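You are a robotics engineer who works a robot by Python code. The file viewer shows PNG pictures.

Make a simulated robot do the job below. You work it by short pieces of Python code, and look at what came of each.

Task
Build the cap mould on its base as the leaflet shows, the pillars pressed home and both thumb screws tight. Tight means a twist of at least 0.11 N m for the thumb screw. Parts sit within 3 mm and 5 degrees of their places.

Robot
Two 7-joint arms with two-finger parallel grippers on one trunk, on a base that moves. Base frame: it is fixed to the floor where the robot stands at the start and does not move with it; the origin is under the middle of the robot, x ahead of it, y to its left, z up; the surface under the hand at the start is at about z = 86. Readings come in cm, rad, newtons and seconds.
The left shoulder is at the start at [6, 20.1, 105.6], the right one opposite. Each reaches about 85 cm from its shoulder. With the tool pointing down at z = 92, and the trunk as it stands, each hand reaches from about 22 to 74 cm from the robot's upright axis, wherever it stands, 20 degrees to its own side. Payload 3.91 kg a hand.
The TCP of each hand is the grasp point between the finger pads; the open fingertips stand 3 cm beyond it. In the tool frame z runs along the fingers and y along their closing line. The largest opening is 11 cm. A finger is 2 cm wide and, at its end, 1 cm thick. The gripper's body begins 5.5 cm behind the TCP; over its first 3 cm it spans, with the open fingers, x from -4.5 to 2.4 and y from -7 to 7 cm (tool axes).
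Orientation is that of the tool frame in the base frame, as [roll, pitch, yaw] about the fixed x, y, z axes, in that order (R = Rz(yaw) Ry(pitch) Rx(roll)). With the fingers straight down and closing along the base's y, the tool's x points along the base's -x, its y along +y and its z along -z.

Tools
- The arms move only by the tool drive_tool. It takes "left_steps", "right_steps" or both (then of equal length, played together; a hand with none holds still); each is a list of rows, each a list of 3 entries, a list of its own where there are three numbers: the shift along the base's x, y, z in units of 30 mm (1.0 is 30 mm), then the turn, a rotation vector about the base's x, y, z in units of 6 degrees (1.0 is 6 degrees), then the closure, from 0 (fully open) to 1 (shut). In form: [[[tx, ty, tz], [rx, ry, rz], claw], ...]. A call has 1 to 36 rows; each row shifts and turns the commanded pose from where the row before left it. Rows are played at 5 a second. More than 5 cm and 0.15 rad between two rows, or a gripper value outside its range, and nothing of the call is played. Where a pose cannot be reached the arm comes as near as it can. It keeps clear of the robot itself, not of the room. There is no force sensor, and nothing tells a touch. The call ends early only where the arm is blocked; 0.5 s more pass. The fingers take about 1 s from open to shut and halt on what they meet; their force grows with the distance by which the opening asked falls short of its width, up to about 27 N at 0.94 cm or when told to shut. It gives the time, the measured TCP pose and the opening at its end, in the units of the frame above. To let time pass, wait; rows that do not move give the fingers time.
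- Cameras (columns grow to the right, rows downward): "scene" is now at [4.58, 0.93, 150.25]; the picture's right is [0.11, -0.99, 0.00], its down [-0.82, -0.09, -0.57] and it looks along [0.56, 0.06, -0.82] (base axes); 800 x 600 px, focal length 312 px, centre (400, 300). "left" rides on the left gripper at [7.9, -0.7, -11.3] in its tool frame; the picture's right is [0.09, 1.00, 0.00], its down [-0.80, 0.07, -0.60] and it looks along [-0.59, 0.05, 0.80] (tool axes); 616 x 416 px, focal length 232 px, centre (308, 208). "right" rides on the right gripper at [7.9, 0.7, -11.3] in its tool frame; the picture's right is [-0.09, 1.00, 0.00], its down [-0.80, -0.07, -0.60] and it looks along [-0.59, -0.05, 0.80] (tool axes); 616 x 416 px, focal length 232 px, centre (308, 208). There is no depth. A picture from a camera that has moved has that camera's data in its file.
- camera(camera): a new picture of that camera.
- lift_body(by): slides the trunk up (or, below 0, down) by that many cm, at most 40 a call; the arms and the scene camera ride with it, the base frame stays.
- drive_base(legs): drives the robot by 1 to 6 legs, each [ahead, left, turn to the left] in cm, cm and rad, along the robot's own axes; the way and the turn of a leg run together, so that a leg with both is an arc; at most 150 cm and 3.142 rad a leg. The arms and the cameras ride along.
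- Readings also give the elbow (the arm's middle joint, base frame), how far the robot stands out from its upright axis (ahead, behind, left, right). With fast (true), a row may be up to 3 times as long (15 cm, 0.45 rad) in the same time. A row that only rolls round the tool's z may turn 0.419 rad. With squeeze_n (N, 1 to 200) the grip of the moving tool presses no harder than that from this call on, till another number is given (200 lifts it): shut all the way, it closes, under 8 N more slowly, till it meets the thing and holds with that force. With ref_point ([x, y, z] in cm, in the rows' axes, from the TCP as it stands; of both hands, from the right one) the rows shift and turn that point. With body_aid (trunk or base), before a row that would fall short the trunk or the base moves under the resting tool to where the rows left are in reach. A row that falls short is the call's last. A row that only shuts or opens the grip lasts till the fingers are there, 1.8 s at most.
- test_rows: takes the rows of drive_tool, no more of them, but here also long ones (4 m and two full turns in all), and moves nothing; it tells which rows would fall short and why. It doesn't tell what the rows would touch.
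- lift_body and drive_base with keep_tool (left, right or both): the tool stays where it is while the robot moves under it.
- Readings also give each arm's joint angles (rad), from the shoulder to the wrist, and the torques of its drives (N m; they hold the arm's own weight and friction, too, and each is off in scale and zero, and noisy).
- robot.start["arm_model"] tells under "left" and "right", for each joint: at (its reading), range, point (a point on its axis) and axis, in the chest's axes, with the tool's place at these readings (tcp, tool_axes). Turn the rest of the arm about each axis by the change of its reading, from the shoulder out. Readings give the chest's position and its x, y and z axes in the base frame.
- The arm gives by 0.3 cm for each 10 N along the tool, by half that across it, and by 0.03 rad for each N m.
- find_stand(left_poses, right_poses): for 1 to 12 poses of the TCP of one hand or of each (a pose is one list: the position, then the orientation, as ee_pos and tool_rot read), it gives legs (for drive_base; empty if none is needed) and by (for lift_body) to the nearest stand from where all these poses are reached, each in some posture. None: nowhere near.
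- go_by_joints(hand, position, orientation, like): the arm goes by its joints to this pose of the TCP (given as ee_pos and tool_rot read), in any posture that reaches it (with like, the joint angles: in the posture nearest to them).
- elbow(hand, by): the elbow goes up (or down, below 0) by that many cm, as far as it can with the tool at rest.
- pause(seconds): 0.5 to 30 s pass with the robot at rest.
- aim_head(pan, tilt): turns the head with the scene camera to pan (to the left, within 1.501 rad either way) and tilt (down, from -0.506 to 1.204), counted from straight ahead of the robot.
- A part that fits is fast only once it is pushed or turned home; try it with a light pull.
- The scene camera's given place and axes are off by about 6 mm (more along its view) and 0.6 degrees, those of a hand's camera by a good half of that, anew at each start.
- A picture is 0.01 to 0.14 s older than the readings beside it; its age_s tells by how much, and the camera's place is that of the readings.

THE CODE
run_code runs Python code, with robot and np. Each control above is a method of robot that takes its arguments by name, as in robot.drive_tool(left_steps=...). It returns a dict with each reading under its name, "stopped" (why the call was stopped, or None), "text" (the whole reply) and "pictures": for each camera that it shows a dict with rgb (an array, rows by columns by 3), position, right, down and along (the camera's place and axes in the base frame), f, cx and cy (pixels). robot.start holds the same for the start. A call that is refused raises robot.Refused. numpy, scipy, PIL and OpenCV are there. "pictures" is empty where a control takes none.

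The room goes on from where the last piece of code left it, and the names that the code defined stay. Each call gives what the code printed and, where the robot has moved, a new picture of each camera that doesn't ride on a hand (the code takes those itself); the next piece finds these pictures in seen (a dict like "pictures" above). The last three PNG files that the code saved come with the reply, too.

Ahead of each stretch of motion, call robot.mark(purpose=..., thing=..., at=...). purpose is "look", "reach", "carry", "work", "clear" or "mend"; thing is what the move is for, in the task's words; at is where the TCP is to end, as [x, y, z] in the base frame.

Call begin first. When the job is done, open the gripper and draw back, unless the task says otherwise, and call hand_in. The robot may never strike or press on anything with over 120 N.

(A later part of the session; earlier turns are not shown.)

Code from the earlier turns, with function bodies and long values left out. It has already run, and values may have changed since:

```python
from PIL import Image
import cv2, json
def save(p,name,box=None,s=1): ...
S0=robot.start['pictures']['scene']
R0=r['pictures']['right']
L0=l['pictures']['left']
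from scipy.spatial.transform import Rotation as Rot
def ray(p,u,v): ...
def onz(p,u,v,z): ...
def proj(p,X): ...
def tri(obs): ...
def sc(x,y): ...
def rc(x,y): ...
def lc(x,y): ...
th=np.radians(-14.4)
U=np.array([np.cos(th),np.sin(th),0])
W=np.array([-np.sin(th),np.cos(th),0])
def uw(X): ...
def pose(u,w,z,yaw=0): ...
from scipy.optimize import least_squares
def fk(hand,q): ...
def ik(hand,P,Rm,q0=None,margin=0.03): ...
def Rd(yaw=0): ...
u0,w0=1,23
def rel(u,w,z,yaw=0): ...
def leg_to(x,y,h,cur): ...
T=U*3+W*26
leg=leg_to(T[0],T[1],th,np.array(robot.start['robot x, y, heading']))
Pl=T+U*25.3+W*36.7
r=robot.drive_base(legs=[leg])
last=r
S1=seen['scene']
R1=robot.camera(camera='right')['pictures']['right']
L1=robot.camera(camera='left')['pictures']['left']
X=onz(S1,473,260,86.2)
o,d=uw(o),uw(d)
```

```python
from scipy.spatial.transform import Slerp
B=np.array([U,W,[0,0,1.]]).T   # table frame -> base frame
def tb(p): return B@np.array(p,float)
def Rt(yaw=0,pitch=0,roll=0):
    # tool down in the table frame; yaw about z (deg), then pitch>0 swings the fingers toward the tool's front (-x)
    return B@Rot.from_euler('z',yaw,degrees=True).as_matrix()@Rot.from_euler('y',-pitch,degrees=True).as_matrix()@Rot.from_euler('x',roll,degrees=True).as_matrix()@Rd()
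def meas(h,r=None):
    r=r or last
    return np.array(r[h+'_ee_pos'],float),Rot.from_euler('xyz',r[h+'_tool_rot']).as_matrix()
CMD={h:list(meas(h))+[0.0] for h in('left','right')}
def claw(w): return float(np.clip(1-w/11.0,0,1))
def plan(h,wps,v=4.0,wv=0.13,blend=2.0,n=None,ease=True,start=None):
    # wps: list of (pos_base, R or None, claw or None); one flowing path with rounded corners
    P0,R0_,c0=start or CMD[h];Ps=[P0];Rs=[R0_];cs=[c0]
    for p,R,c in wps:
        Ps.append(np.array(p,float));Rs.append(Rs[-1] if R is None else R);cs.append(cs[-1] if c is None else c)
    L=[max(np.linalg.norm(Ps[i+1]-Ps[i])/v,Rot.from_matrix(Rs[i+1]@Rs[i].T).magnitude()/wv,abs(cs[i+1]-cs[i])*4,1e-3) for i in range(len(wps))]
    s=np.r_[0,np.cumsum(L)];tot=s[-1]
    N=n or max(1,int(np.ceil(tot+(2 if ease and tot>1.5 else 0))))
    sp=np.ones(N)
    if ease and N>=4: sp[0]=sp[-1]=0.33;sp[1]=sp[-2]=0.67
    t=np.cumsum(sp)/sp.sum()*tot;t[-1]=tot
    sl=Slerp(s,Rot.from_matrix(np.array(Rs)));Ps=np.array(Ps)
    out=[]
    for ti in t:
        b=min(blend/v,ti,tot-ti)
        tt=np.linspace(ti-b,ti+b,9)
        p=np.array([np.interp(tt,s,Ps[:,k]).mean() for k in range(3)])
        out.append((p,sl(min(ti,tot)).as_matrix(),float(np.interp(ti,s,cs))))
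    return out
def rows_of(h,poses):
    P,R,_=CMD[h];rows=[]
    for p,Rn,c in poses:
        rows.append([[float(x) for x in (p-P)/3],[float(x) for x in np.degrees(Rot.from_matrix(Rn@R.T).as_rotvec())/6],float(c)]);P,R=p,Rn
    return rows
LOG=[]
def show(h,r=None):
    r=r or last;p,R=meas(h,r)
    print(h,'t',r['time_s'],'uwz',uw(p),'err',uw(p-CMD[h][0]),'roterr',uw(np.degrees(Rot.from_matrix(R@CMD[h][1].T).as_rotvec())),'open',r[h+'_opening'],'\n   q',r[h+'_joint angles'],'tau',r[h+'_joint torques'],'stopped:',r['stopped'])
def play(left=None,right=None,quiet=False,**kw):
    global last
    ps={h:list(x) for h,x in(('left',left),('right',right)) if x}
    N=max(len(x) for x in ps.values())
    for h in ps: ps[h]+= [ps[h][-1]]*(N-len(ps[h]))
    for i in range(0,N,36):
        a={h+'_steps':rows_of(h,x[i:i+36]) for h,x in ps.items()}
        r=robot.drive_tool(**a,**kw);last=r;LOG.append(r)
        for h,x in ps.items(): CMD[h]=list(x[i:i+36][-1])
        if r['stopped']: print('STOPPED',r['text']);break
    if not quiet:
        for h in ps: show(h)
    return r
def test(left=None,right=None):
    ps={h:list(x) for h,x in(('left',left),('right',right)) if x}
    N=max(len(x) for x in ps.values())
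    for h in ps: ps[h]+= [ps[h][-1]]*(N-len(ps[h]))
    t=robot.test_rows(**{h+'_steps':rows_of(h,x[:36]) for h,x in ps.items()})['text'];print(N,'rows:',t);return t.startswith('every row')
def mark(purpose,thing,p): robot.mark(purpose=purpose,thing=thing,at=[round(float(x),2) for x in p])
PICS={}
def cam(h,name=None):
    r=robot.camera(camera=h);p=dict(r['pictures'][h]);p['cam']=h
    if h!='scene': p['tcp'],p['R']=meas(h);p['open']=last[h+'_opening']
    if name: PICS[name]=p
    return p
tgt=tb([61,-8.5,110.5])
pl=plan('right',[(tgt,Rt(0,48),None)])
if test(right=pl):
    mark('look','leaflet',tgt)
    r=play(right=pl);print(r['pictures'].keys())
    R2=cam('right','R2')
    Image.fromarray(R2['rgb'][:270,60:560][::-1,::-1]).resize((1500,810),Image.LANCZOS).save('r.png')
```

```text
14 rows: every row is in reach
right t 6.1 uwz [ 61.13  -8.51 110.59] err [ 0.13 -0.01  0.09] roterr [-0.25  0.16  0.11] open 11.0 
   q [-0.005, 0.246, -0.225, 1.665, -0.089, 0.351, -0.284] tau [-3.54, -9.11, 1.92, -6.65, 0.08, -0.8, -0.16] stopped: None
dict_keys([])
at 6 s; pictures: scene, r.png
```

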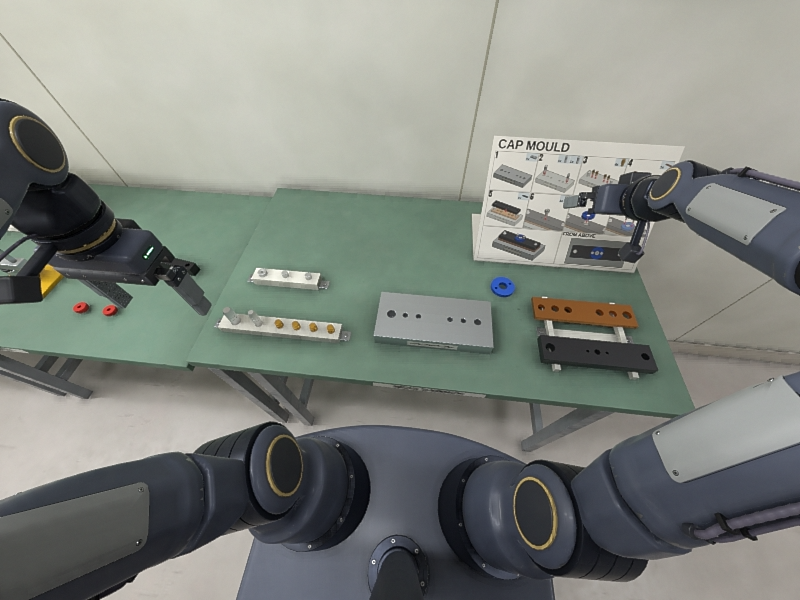

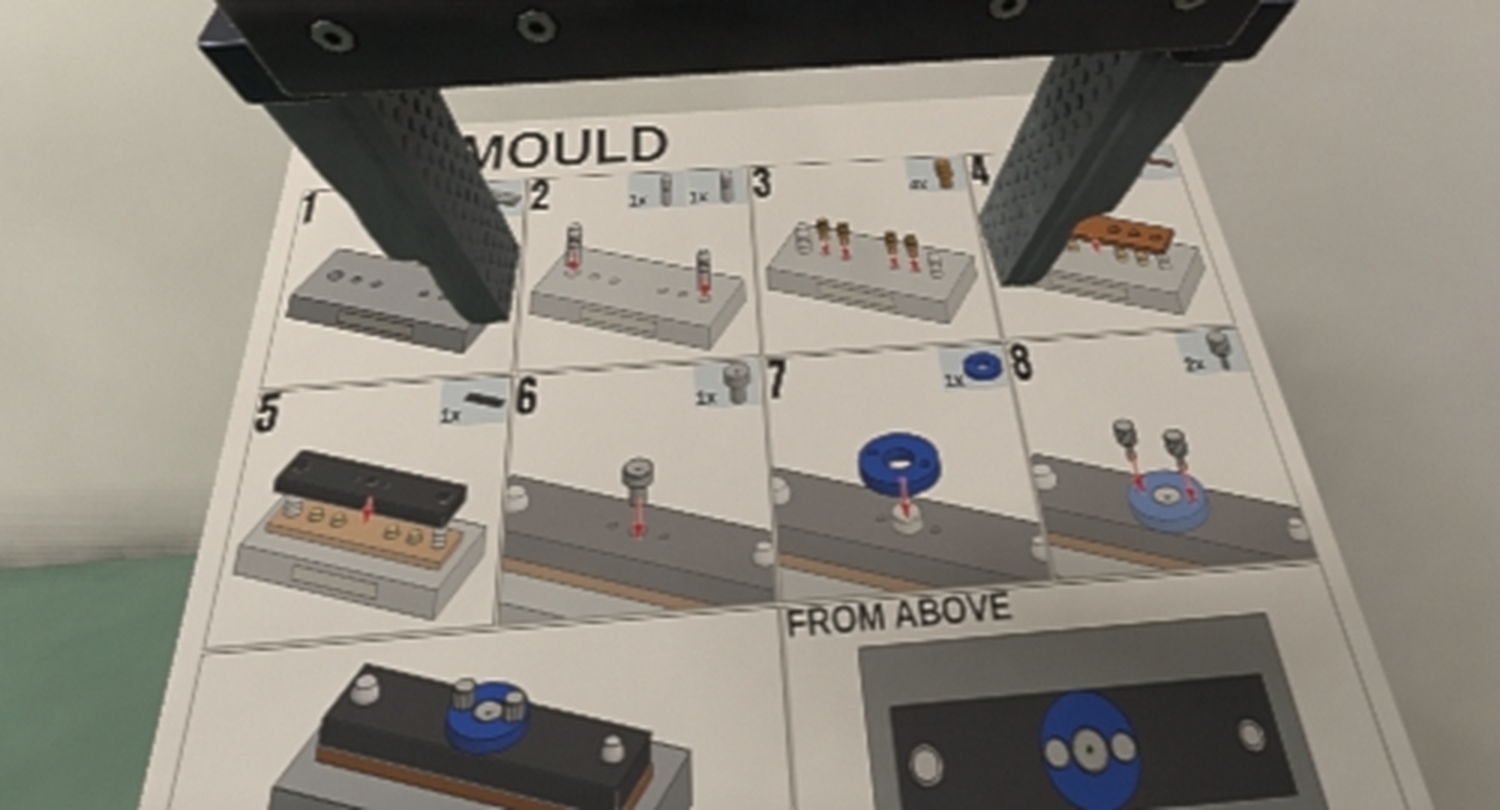

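```python
S2=seen['scene']
im=Image.fromarray(R2['rgb'][:270,60:560][::-1,::-1])
im.crop((165,45,345,125)).resize((1620,720),Image.BICUBIC).save('a.png')
im.crop((70,110,260,215)).resize((1520,840),Image.BICUBIC).save('b.png')
im.crop((250,105,445,270)).resize((1365,1155),Image.BICUBIC).save('c.png')
```

```text
at 6 s; pictures: a.png, b.png, c.png
```

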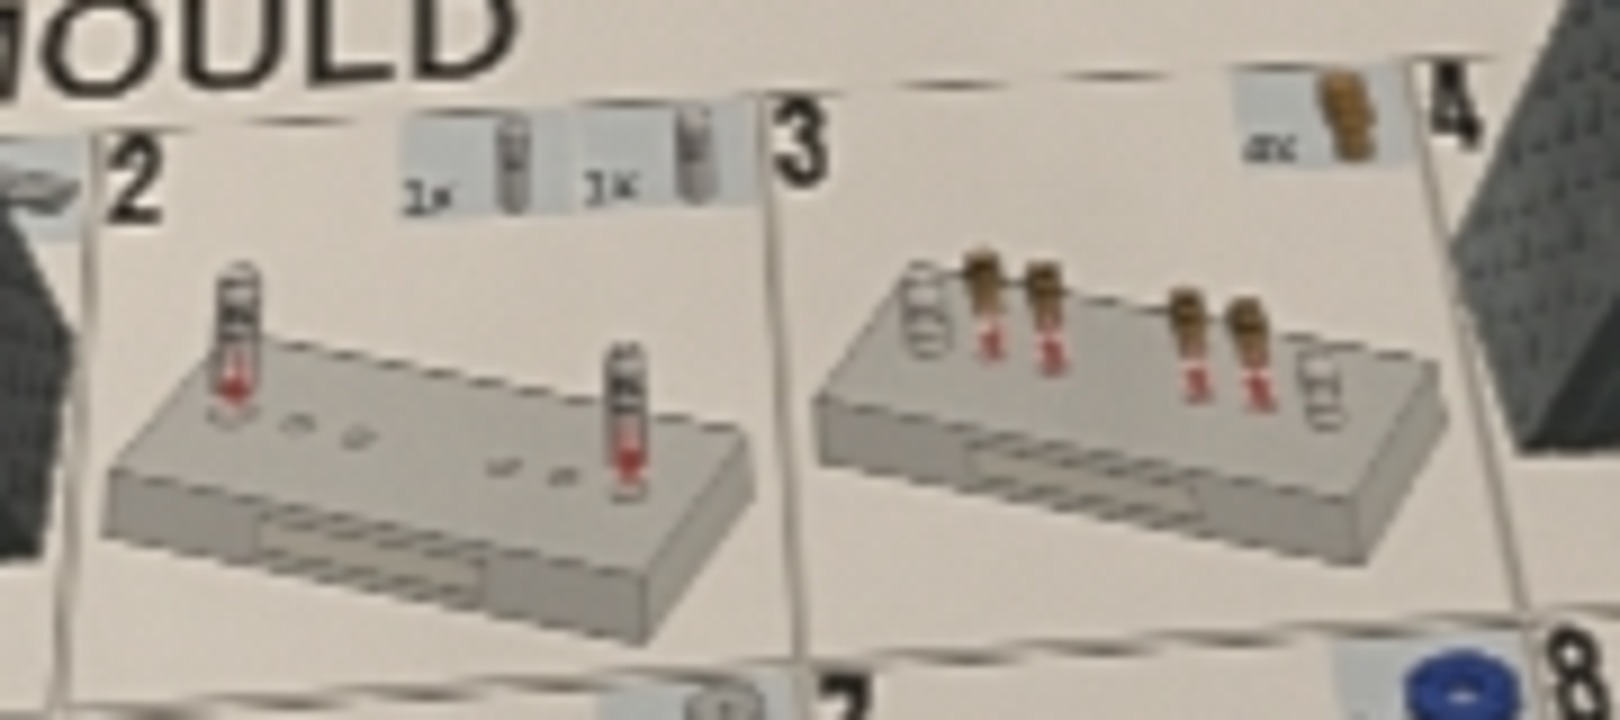

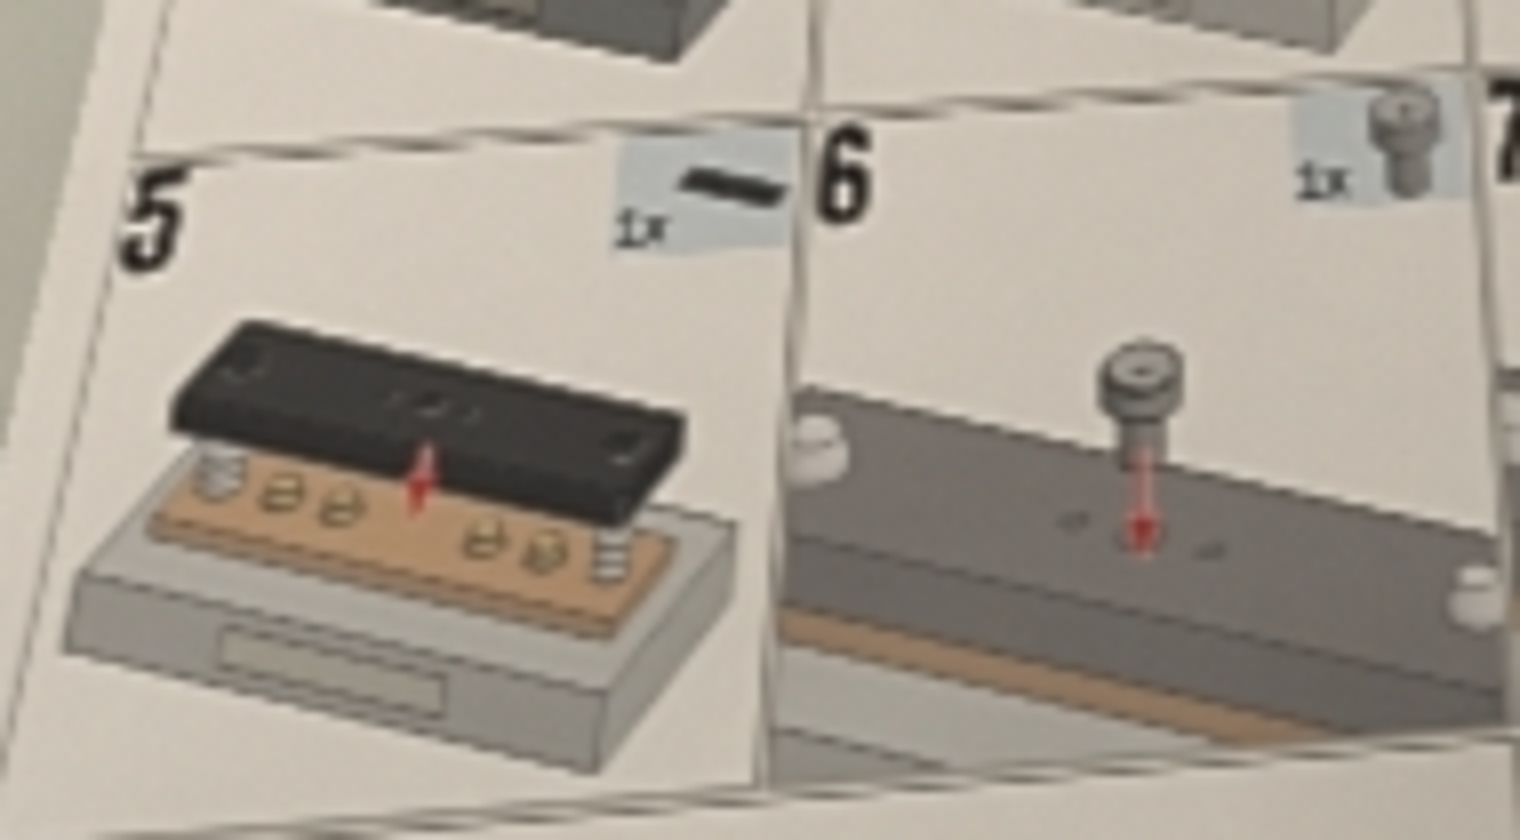

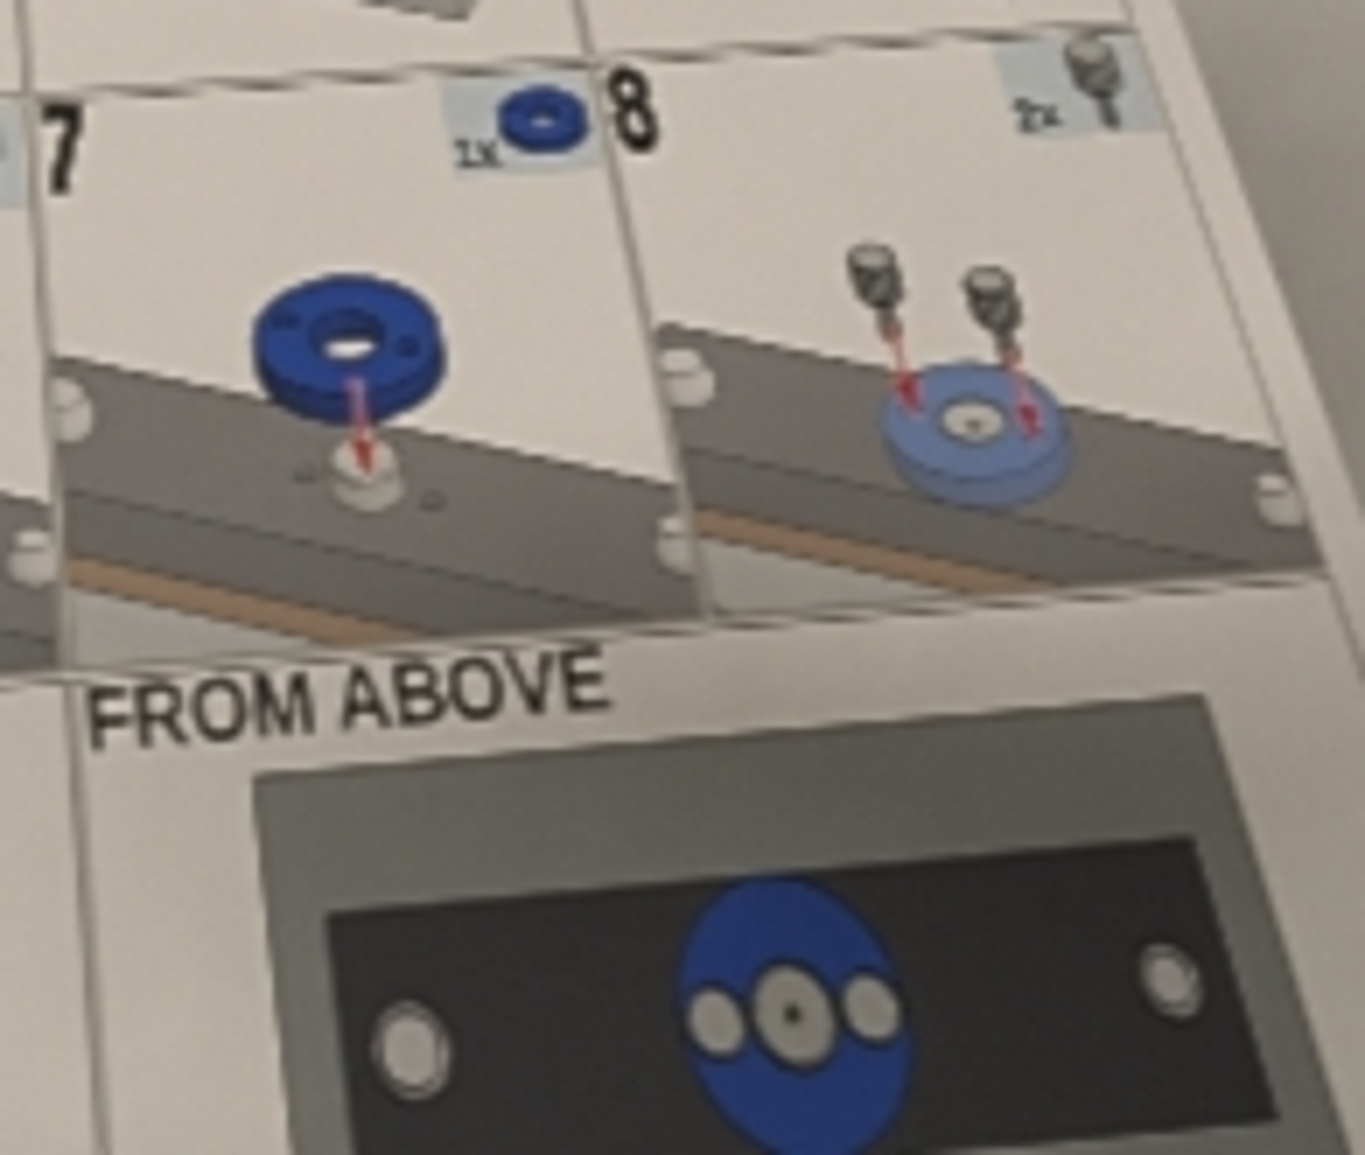

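```python
from scipy.ndimage import map_coordinates,gaussian_filter
for n,p,c in(('S0',S0,'scene'),('S1',S1,'scene'),('S2',S2,'scene'),('R0',R0,'right'),('R1',R1,'right'),('L0',L0,'left'),('L1',L1,'left')):
    p=dict(p);p['cam']=c;PICS[n]=p
CAL={c:np.zeros(6) for c in('scene','left','right')}
def cor(p,cal=None,extra=None):
    # corrected camera, in the TABLE frame
    cal=CAL[p['cam']] if cal is None else cal
    M=np.array([p['right'],p['down'],p['along']],float).T
    u_,_,vt=np.linalg.svd(M);M=u_@vt
    pos=B.T@(np.array(p['position'])+M@cal[:3]);M=B.T@M@Rot.from_rotvec(cal[3:]).as_matrix()
    e=p.get('extra') if extra is None else extra
    if e is not None: pos=pos+e[:3];M=Rot.from_rotvec(e[3:]).as_matrix()@M
    return dict(position=pos,right=M[:,0],down=M[:,1],along=M[:,2],f=p['f'],cx=p['cx'],cy=p['cy'],rgb=p['rgb'])
def samp(c,X,order=3):
    uv=proj(c,X)-0.5
    return np.stack([map_coordinates(c['rgb'][...,k].astype(float),[uv[...,1],uv[...,0]],order=order,mode='constant') for k in range(3)],-1)
def rect(p,z,u0,u1,w0,w1,res=40,grid=0):
    c=cor(p);us=u1-(np.arange(int((u1-u0)*res))+.5)/res;ws=w1-(np.arange(int((w1-w0)*res))+.5)/res
    X=np.stack(np.broadcast_arrays(us[:,None],ws[None,:],z),-1)
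    im=np.clip(samp(c,X),0,255).astype(np.uint8).copy()
    if grid:
        for u in np.arange(np.ceil(u0/grid)*grid,u1,grid):
            y=int((u1-u)*res);cv2.line(im,(0,y),(10,y),(255,0,0),1);cv2.putText(im,'%g'%u,(12,y+4),0,.4,(255,0,0),1)
        for w in np.arange(np.ceil(w0/grid)*grid,w1,grid):
            x=int((w1-w)*res);cv2.line(im,(x,0),(x,10),(255,0,0),1);cv2.putText(im,'%g'%w,(x-8,22),0,.4,(255,0,0),1)
    return im
def out(ims,name,ax=0): Image.fromarray(np.concatenate(ims,ax)).save(name)
out([rect(PICS[n],89.4,41,49,8,38,40,2) for n in('R0','R1','L1','S2')],'a.png')
out([rect(PICS[n],88.4,36,44,41,75,40,2) for n in('R0','R1','L1','S2')],'b.png')
out([rect(PICS[n],89.4,35,55,-26,2,40,2) for n in('R0','S2')],'c.png')
```

```text
at 6 s; pictures: a.png, b.png, c.png
```

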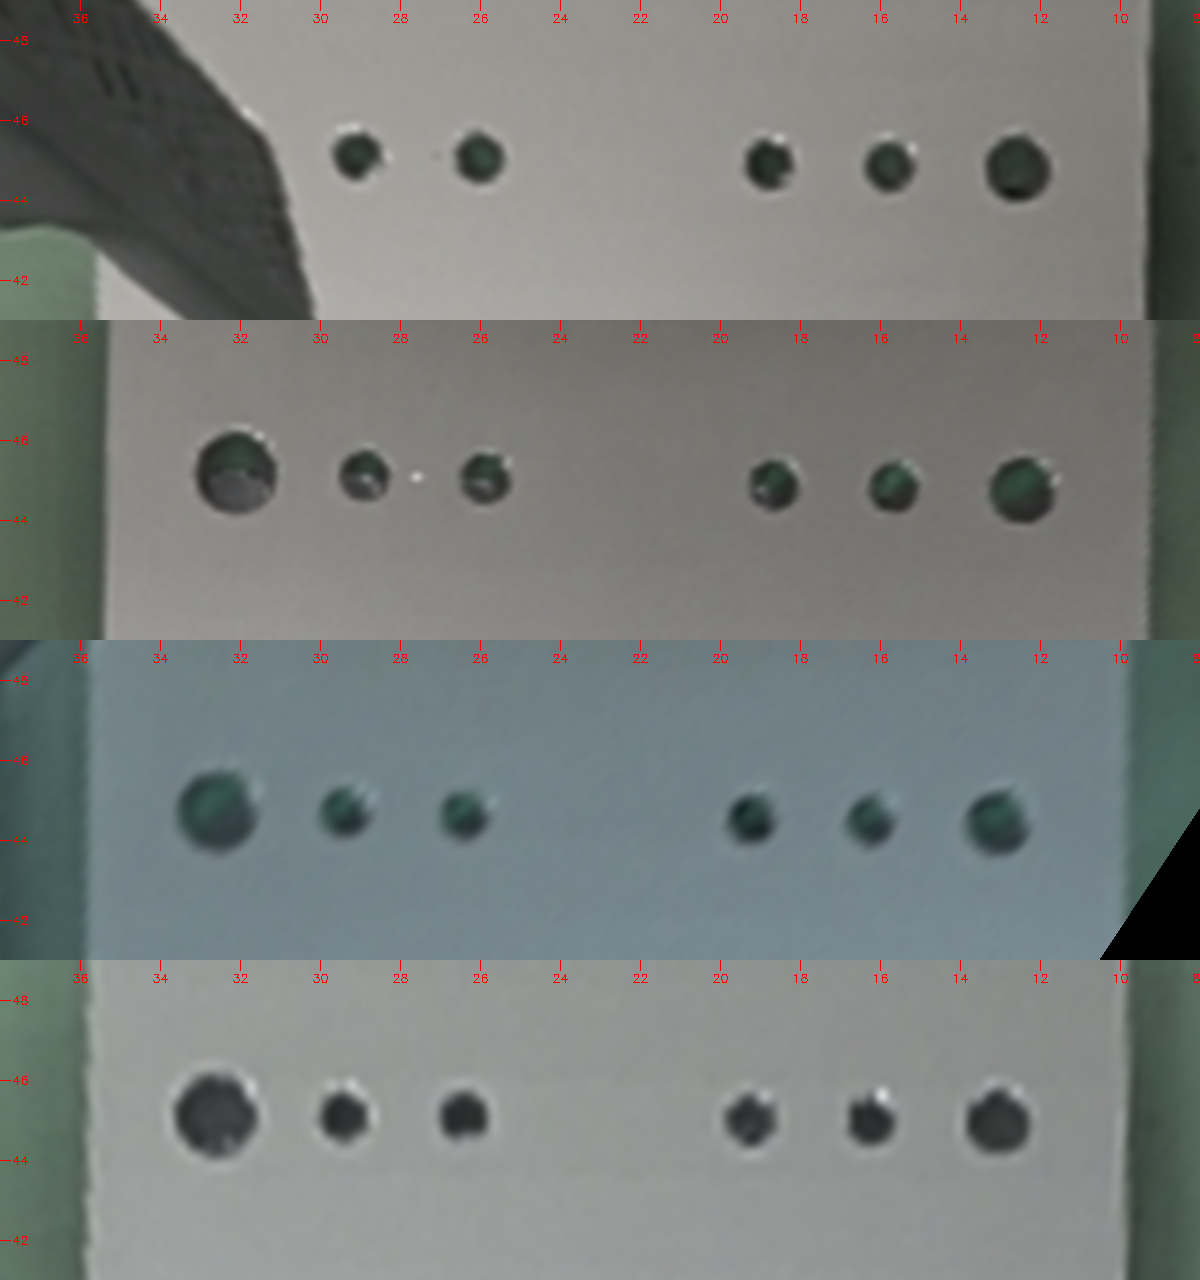

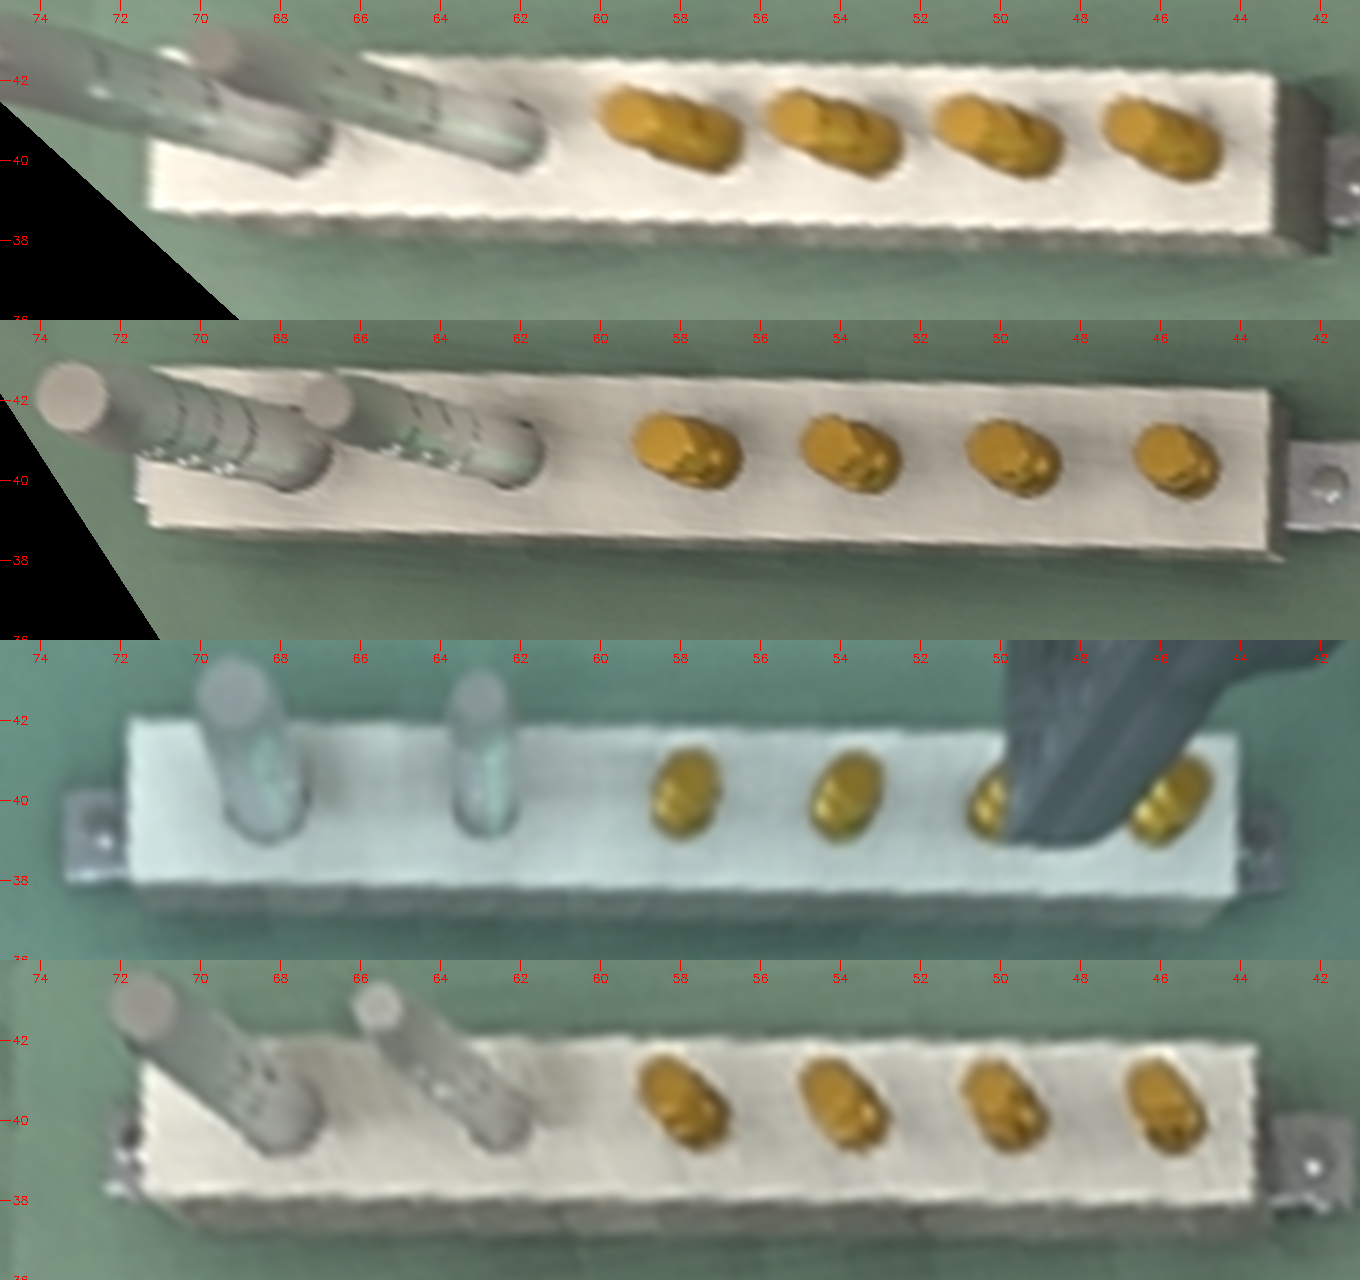

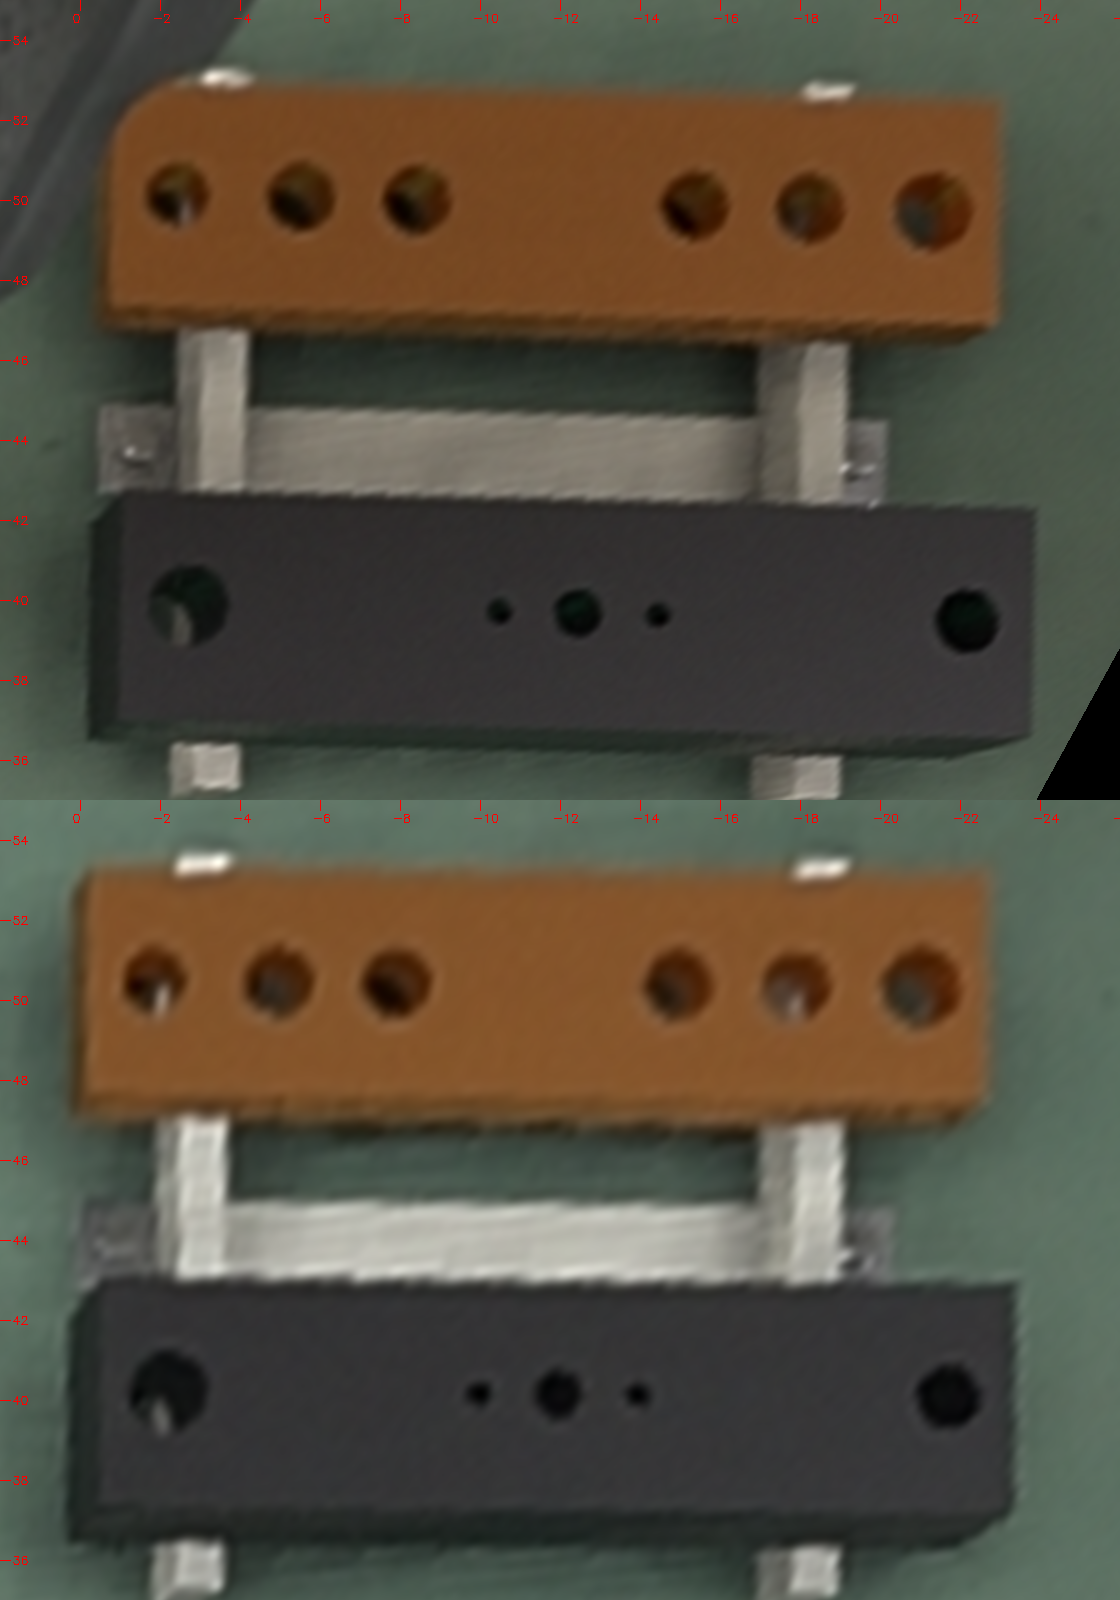

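```python
def fitc(p,c0,r0,z,search=0.25,arc=(0,360),sign=1,fixr=False,iters=3,ch=None,dbg=None):
    # circle on plane z; sign=+1: brighter outside, -1: darker outside, 0: any colour edge
    c=cor(p);c0=np.array(c0[:2],float);r=r0
    an=np.radians(np.linspace(arc[0],arc[1],90,endpoint=False));D=np.stack([np.cos(an),np.sin(an)],-1)
    for it in range(iters):
        s=search*(1 if it==0 else .6);rs=r+np.linspace(-s,s,41)
        X=np.concatenate([c0+D[:,None,:]*rs[None,:,None],np.full((90,41,1),z)],-1)
        I=samp(c,X);I=gaussian_filter(I,(0.7,1.0,0),mode='nearest')
        G=np.gradient(I,axis=1)
        g=np.linalg.norm(G,axis=-1) if sign==0 else sign*(G@np.array(ch if ch is not None else [1,1,1.]))
        k=np.argmax(g[:,1:-1],1)+1;ii=np.arange(90);a,b,d=g[ii,k-1],g[ii,k],g[ii,k+1]
        off=np.clip(.5*(a-d)/np.minimum(a-2*b+d,-1e-9),-1,1);rr=rs[k]+off*(rs[1]-rs[0]);P=c0+D*rr[:,None]
        ok=(k>1)&(k<39)&(b>0)
        if ok.sum()<10: return None
        f=lambda x:(np.linalg.norm(P[ok]-x[:2],axis=1)-(r0 if fixr else x[2]))
        so=least_squares(f,np.r_[c0,r],loss='soft_l1',f_scale=0.015);c0=so.x[:2];r=r0 if fixr else so.x[2]
    return dict(c=np.r_[c0,z],r=r,rms=np.median(np.abs(so.fun)),uv=proj(c,np.r_[c0,z]),P=P[ok])
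OBS={}  # (pic,point)->(uv,sigma)
PT={}
def addc(pn,name,c0,r0,z,sig=0.15,**k):
    f=fitc(PICS[pn],c0,r0,z,**k)
    if f is None: print(pn,name,'fail');return
    print(pn,name,f['c'],'d=%.3f'%(2*f['r']),'res %.3f'%f['rms']);OBS[(pn,name)]=(f['uv'],sig);PT.setdefault(name,f['c']);return f
HW=[9.75,6.6,3.6,-3.6,-6.6,-9.75];HR=[1,.6,.6,.6,.6,.8]
for pn,(cu,cw) in dict(R0=(44.95,22.35),R1=(44.95,22.25),L1=(44.6,22.8),S2=(45.05,22.8),S1=(45.05,22.8),S0=(45.05,22.8),L0=(44.7,22.8)).items():
    for i in range(6):
        if pn=='R0' and i==0 or pn=='L0' and i in(1,2): continue
        addc(pn,'h%d'%i,(cu+HW[i]*.02,cw+HW[i]),HR[i],89.4,search=.4,sig=.15 if pn!='L0' else .25)
OW=[9.55,6.45,3.5,-3.5,-6.45,-9.55];OR_=[.78,.83,.83,.83,.83,.97]
for pn,(cu,cw) in dict(R0=(49.95,-11.9),S2=(50.35,-11.45),S0=(50.3,-11.4),R1=(49.9,-12)).items():
    for i in range(6): addc(pn,'o%d'%i,(cu+OW[i]*.01,cw+OW[i]),OR_[i],89.4,search=.45,sign=1,ch=[1,0,-.5],sig=.3)
for pn,(cu,cw) in dict(R0=(39.7,-12.45),S2=(40.15,-11.95),S0=(40.1,-11.9)).items():
    for i,(w,r_) in enumerate([(9.75,1),(2,.3),(0,.6),(-2,.3),(-9.75,.8)]): addc(pn,'k%d'%i,(cu+w*.015,cw+w),r_,89.4,search=.3,sig=.3)
```

```text
R0 h1 [45.1  29.07 89.4 ] d=1.162 res 0.016
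R0 h2 [45.03 26.   89.4 ] d=1.208 res 0.010
R0 h3 [44.86 18.76 89.4 ] d=1.197 res 0.019
R0 h4 [44.81 15.76 89.4 ] d=1.224 res 0.012
R0 h5 [44.77 12.55 89.4 ] d=1.620 res 0.008
R1 h0 [45.15 32.09 89.4 ] d=2.034 res 0.013
R1 h1 [45.08 28.88 89.4 ] d=1.244 res 0.014
R1 h2 [45.01 25.86 89.4 ] d=1.244 res 0.011
R1 h3 [44.85 18.67 89.4 ] d=1.222 res 0.012
R1 h4 [44.79 15.66 89.4 ] d=1.211 res 0.009
R1 h5 [44.71 12.45 89.4 ] d=1.599 res 0.013
L1 h0 [44.71 32.56 89.4 ] d=1.977 res 0.014
L1 h1 [44.67 29.39 89.4 ] d=1.178 res 0.025
L1 h2 [44.6  26.41 89.4 ] d=1.144 res 0.016
L1 h3 [44.5  19.21 89.4 ] d=1.143 res 0.018
L1 h4 [44.45 16.24 89.4 ] d=1.156 res 0.027
L1 h5 [44.4  13.05 89.4 ] d=1.547 res 0.030
S2 h0 [45.09 32.6  89.4 ] d=2.022 res 0.020
S2 h1 [45.07 29.4  89.4 ] d=1.172 res 0.014
S2 h2 [45.1 26.4 89.4] d=1.161 res 0.014
S2 h3 [44.97 19.23 89.4 ] d=1.209 res 0.030
S2 h4 [44.93 16.22 89.4 ] d=1.110 res 0.010
S2 h5 [44.92 13.05 89.4 ] d=1.546 res 0.023
S1 h0 [45.1  32.59 89.4 ] d=1.978 res 0.011
S1 h1 [45.07 29.41 89.4 ] d=1.219 res 0.016
S1 h2 [45.06 26.42 89.4 ] d=1.207 res 0.026
S1 h3 [44.99 19.2  89.4 ] d=1.200 res 0.016
S1 h4 [44.97 16.22 89.4 ] d=1.184 res 0.024
S1 h5 [44.96 13.01 89.4 ] d=1.603 res 0.019
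S0 h0 [44.89 32.67 89.4 ] d=1.936 res 0.028
S0 h1 [44.89 29.47 89.4 ] d=1.149 res 0.018
S0 h2 [44.87 26.46 89.4 ] d=1.140 res 0.018
S0 h3 [44.83 19.23 89.4 ] d=1.158 res 0.011
S0 h4 [44.74 16.28 89.4 ] d=1.149 res 0.015
S0 h5 [44.76 13.07 89.4 ] d=1.570 res 0.011
L0 h0 [44.59 32.6  89.4 ] d=1.870 res 0.025
L0 h3 [44.44 19.2  89.4 ] d=1.118 res 0.020
L0 h4 [44.37 16.24 89.4 ] d=1.105 res 0.022
L0 h5 [44.29 13.03 89.4 ] d=1.514 res 0.033
R0 o0 [50.15 -2.46 89.4 ] d=1.519 res 0.017
R0 o1 [50.08 -5.55 89.4 ] d=1.648 res 0.014
R0 o2 [50.01 -8.45 89.4 ] d=1.656 res 0.018
R0 o3 [ 49.86 -15.42  89.4 ] d=1.624 res 0.026
R0 o4 [ 49.78 -18.27  89.4 ] d=1.685 res 0.013
R0 o5 [ 49.73 -21.35  89.4 ] d=1.910 res 0.016
S2 o0 [50.5  -1.87 89.4 ] d=1.522 res 0.022
S2 o1 [50.44 -4.99 89.4 ] d=1.675 res 0.015
S2 o2 [50.43 -7.94 89.4 ] d=1.655 res 0.015
S2 o3 [ 50.37 -14.98  89.4 ] d=1.661 res 0.014
S2 o4 [ 50.31 -17.91  89.4 ] d=1.709 res 0.020
S2 o5 [ 50.31 -21.05  89.4 ] d=1.932 res 0.020
S0 o0 [50.27 -2.28 89.4 ] d=1.500 res 0.010
S0 o1 [50.26 -5.42 89.4 ] d=1.599 res 0.016
S0 o2 [50.24 -8.37 89.4 ] d=1.613 res 0.012
S0 o3 [ 50.14 -15.43  89.4 ] d=1.616 res 0.016
S0 o4 [ 50.09 -18.38  89.4 ] d=1.671 res 0.016
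S0 o5 [ 50.08 -21.5   89.4 ] d=1.943 res 0.017
R1 o0 [50.29 -1.87 89.4 ] d=1.505 res 0.011
R1 o1 [50.24 -4.97 89.4 ] d=1.643 res 0.016
R1 o2 [50.19 -7.85 89.4 ] d=1.620 res 0.016
R1 o3 [ 50.   -14.74  89.4 ] d=1.650 res 0.016
R1 o4 [ 49.96 -17.63  89.4 ] d=1.631 res 0.014
R1 o5 [ 49.85 -20.66  89.4 ] d=1.912 res 0.022
R0 k0 [39.85 -2.71 89.4 ] d=2.009 res 0.012
R0 k1 [ 39.71 -10.49  89.4 ] d=0.604 res 0.013
R0 k2 [ 39.67 -12.46  89.4 ] d=1.170 res 0.012
R0 k3 [ 39.61 -14.44  89.4 ] d=0.570 res 0.006
R0 k4 [ 39.46 -22.18  89.4 ] d=1.571 res 0.011
S2 k0 [40.21 -2.22 89.4 ] d=1.969 res 0.030
S2 k1 [40.17 -9.98 89.4 ] d=0.521 res 0.018
S2 k2 [ 40.14 -11.97  89.4 ] d=1.136 res 0.018
S2 k3 [ 40.13 -13.94  89.4 ] d=0.482 res 0.009
S2 k4 [ 40.07 -21.71  89.4 ] d=1.553 res 0.021
S0 k0 [40.   -2.26 89.4 ] d=1.966 res 0.017
S0 k1 [ 40.   -10.05  89.4 ] d=0.539 res 0.025
S0 k2 [ 39.93 -12.04  89.4 ] d=1.143 res 0.009
S0 k3 [ 39.95 -14.01  89.4 ] d=0.556 res 0.018
S0 k4 [ 39.89 -21.78  89.4 ] d=1.525 res 0.025
at 6 s; pictures: none, as the robot has not moved
```

```python
def addm(pn,name,u,w,z,sig=.5):
    uv=proj(cor(PICS[pn]),np.array([u,w,z]));OBS[(pn,name)]=(uv,sig);PT.setdefault(name,np.array([u,w,z],float))
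def fromb(row,x,y): return 44-(y-320*row)/40,75-x/40
for row,pn,d in((0,'R0',dict(p1=(215,50),rFR=(1272,233),rBR=(1273,74),rFL=(147,209))),(1,'R1',dict(p0=(73,398),p1=(326,403),rFR=(1267,549),rBR=(1270,390),rFL=(148,525),g3=(1163,451),g2=(997,448),g1=(831,444),g0=(663,441))),
   (2,'L1',dict(p0=(231,692),p1=(480,697),rFR=(1236,893),rBR=(1238,735),rFL=(130,881),rBL=(130,719),g1=(854,778),g0=(691,775))),(3,'S2',dict(p0=(145,1006),p1=(378,1006),rFR=(1255,1201),rBR=(1256,1045),rFL=(143,1194),g3=(1153,1085),g2=(989,1085),g1=(827,1083),g0=(665,1081)))):
    for k,xy in d.items(): addm(pn,k,*fromb(row,*xy),88.4)
SIGP=dict(t=0.06,r=0.0025)
def ba(verbose=True,cons=None,pics=None):
    obs={k:v for k,v in OBS.items() if pics is None or k[0] in pics}
    pns=sorted({k[0] for k in obs});pts=sorted({k[1] for k in obs});cams=['scene','left','right']
    x0=np.r_[np.concatenate([CAL[c] for c in cams]),np.concatenate([PICS[n].get('extra',np.zeros(6)) for n in pns]),np.concatenate([PT[k] for k in pts])]
    P0=np.concatenate([PT[k] for k in pts])
    by={n:[k for k in obs if k[0]==n] for n in pns};pi={k:i for i,k in enumerate(pts)}
    def f(x):
        cal=x[:18].reshape(3,6);ex=x[18:18+6*len(pns)].reshape(-1,6);P=x[18+6*len(pns):].reshape(-1,3)
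        r=[cal[0]/[.3,.3,.5,.006,.006,.006],cal[1]/[.17,.17,.28,.0035,.0035,.0035],cal[2]/[.17,.17,.28,.0035,.0035,.0035],(ex/([SIGP['t']]*3+[SIGP['r']]*3)).ravel(),(P.ravel()-P0)/20]
        for i,n in enumerate(pns):
            c=cor(PICS[n],cal[cams.index(PICS[n]['cam'])],ex[i])
            r.append(((proj(c,P[[pi[k[1]] for k in by[n]]])-np.array([obs[k][0] for k in by[n]]))/np.array([obs[k][1] for k in by[n]])[:,None]).ravel())
        D={k:P[i] for k,i in pi.items()}
        for g in FLAT:
            z=np.array([D[k][2] for k in g if k in D])
            if len(z)>1: r.append((z-z.mean())/.01)
        if cons: r.append(np.array(cons(D)))
        return np.concatenate(r)
    s=least_squares(f,x0,loss='soft_l1',f_scale=2.,x_scale='jac');x=s.x
    cov=np.linalg.pinv(s.jac.T@s.jac);sd=np.sqrt(np.diag(cov))
    for i,c in enumerate(cams): CAL[c]=x[6*i:6*i+6]
    for i,n in enumerate(pns): PICS[n]['extra']=x[18+6*i:24+6*i]
    o=18+6*len(pns)
    for i,k in enumerate(pts): PT[k]=x[o+3*i:o+3*i+3]
    if verbose:
        for i,c in enumerate(cams): print(c,CAL[c][:3],np.degrees(CAL[c][3:]),'sd',sd[6*i:6*i+3],np.degrees(sd[6*i+3:6*i+6]))
        for n in pns:
            e=np.array([proj(cor(PICS[n]),PT[k[1]])-obs[k][0] for k in by[n]]);print(' ',n,PICS[n]['extra'][:3],np.degrees(PICS[n]['extra'][3:]),'rms px %.2f max %.2f'%(np.sqrt((e**2).mean()),np.abs(e).max()))
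        for i,k in enumerate(pts):
            if verbose is True or k[0] in verbose: print(k,PT[k],sd[o+3*i:o+3*i+3])
FLAT=[['h%d'%i for i in range(6)],['o%d'%i for i in range(6)],['k%d'%i for i in range(5)],['rFR','rBR','rFL','rBL'],['g%d'%i for i in range(4)]]
ba()
```

```text
scene [ 0.11  0.04 -0.39] [-0.13  0.21  0.35] sd [0.18 0.22 0.24] [0.2  0.14 0.16]
left [-0.18  0.08 -0.  ] [-0.07 -0.16  0.04] sd [0.16 0.15 0.2 ] [0.18 0.14 0.14]
right [ 0.17 -0.15 -0.03] [ 0.05 -0.07 -0.27] sd [0.14 0.15 0.19] [0.17 0.12 0.15]
  L0 [ 0.   -0.02  0.  ] [-0.05 -0.01 -0.06] rms px 0.08 max 0.13
  L1 [ 0.01 -0.    0.  ] [ 0.   -0.04 -0.01] rms px 0.11 max 0.30
  R0 [ 0.01 -0.02 -0.01] [-0.02 -0.04  0.01] rms px 0.08 max 0.32
  R1 [-0.02  0.04 -0.  ] [-0.07  0.07  0.06] rms px 0.08 max 0.27
  S0 [ 0.    0.   -0.01] [ 0.01  0.03 -0.03] rms px 0.06 max 0.16
  S1 [ 0.   -0.   -0.01] [ 0.01  0.   -0.04] rms px 0.03 max 0.08
  S2 [-0.01 -0.    0.02] [-0.02 -0.    0.  ] rms px 0.08 max 0.26
g0 [40.32 57.57 89.48] [0.19 0.18 0.25]
g1 [40.26 53.56 89.48] [0.19 0.16 0.25]
g2 [40.2  49.57 89.48] [0.19 0.16 0.25]
g3 [40.16 45.56 89.48] [0.19 0.15 0.25]
h0 [44.86 32.21 89.46] [0.17 0.14 0.23]
h1 [44.81 29.02 89.46] [0.17 0.14 0.23]
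h2 [44.77 26.   89.46] [0.17 0.14 0.23]
h3 [44.65 18.79 89.46] [0.17 0.15 0.23]
h4 [44.59 15.8  89.46] [0.17 0.15 0.23]
h5 [44.55 12.59 89.46] [0.17 0.16 0.23]
k0 [39.81 -2.75 89.28] [0.19 0.19 0.25]
k1 [ 39.72 -10.58  89.28] [0.2  0.21 0.25]
k2 [ 39.67 -12.57  89.28] [0.2  0.21 0.25]
k3 [ 39.64 -14.56  89.28] [0.2  0.22 0.25]
k4 [ 39.52 -22.38  89.28] [0.22 0.25 0.25]
o0 [50.83 -2.95 88.27] [0.21 0.19 0.26]
o1 [50.79 -6.15 88.27] [0.21 0.2  0.26]
o2 [50.74 -9.15 88.27] [0.21 0.21 0.26]
o3 [ 50.62 -16.36  88.27] [0.22 0.23 0.26]
o4 [ 50.56 -19.35  88.27] [0.23 0.25 0.26]
o5 [ 50.51 -22.54  88.27] [0.23 0.26 0.26]
p0 [40.45 68.13 92.71] [0.2  0.22 0.26]
p1 [40.38 62.63 92.7 ] [0.19 0.19 0.25]
rBL [42.56 71.61 87.87] [0.24 0.24 0.25]
rBR [42.07 43.46 87.87] [0.18 0.15 0.25]
rFL [38.5  71.64 87.87] [0.21 0.22 0.25]
rFR [38.07 43.51 87.87] [0.18 0.14 0.25]
at 6 s; pictures: none, as the robot has not moved
```

```python
YL=-65
for p in [(40.4,68,93),(44.6,12.6,95),(53.4,66,92)]:
    print(ik('left',np.array(p)-[3,26,105.6],Rd(np.radians(YL))))
tgt=tb([40.45,68.13,99.0])
pl=plan('left',[(tgt,Rt(YL),claw(4.0))])
if test(left=pl):
    mark('reach','thick pillar',tb([40.45,68.13,93.2]))
    r=play(left=pl)
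    p=cam('left','L2');save(p,'l.png',s=2)
```

```text
(array([ 0.62,  0.31,  0.13,  1.85, -0.46,  0.86, -1.36]), np.float64(0.00020876424869687652))
(array([-0.62,  0.97,  0.25,  1.39, -0.51,  1.12, -0.05]), np.float64(0.0001638985570460021))
(array([ 0.48,  0.63,  0.2 ,  1.42, -0.52,  1.04, -1.21]), np.float64(0.0001682289003553958))
11 rows: every row is in reach
left t 9.8 uwz [40.4  67.97 99.03] err [-0.05 -0.16  0.03] roterr [-0.22  0.19  0.01] open 4.02 
   q [0.323, 0.19, -0.175, 1.791, -0.321, 1.023, -1.47] tau [-2.88, -10.49, 1.52, -5.15, -0.04, 0.09, 0.02] stopped: None
at 10 s; pictures: scene, l.png
```

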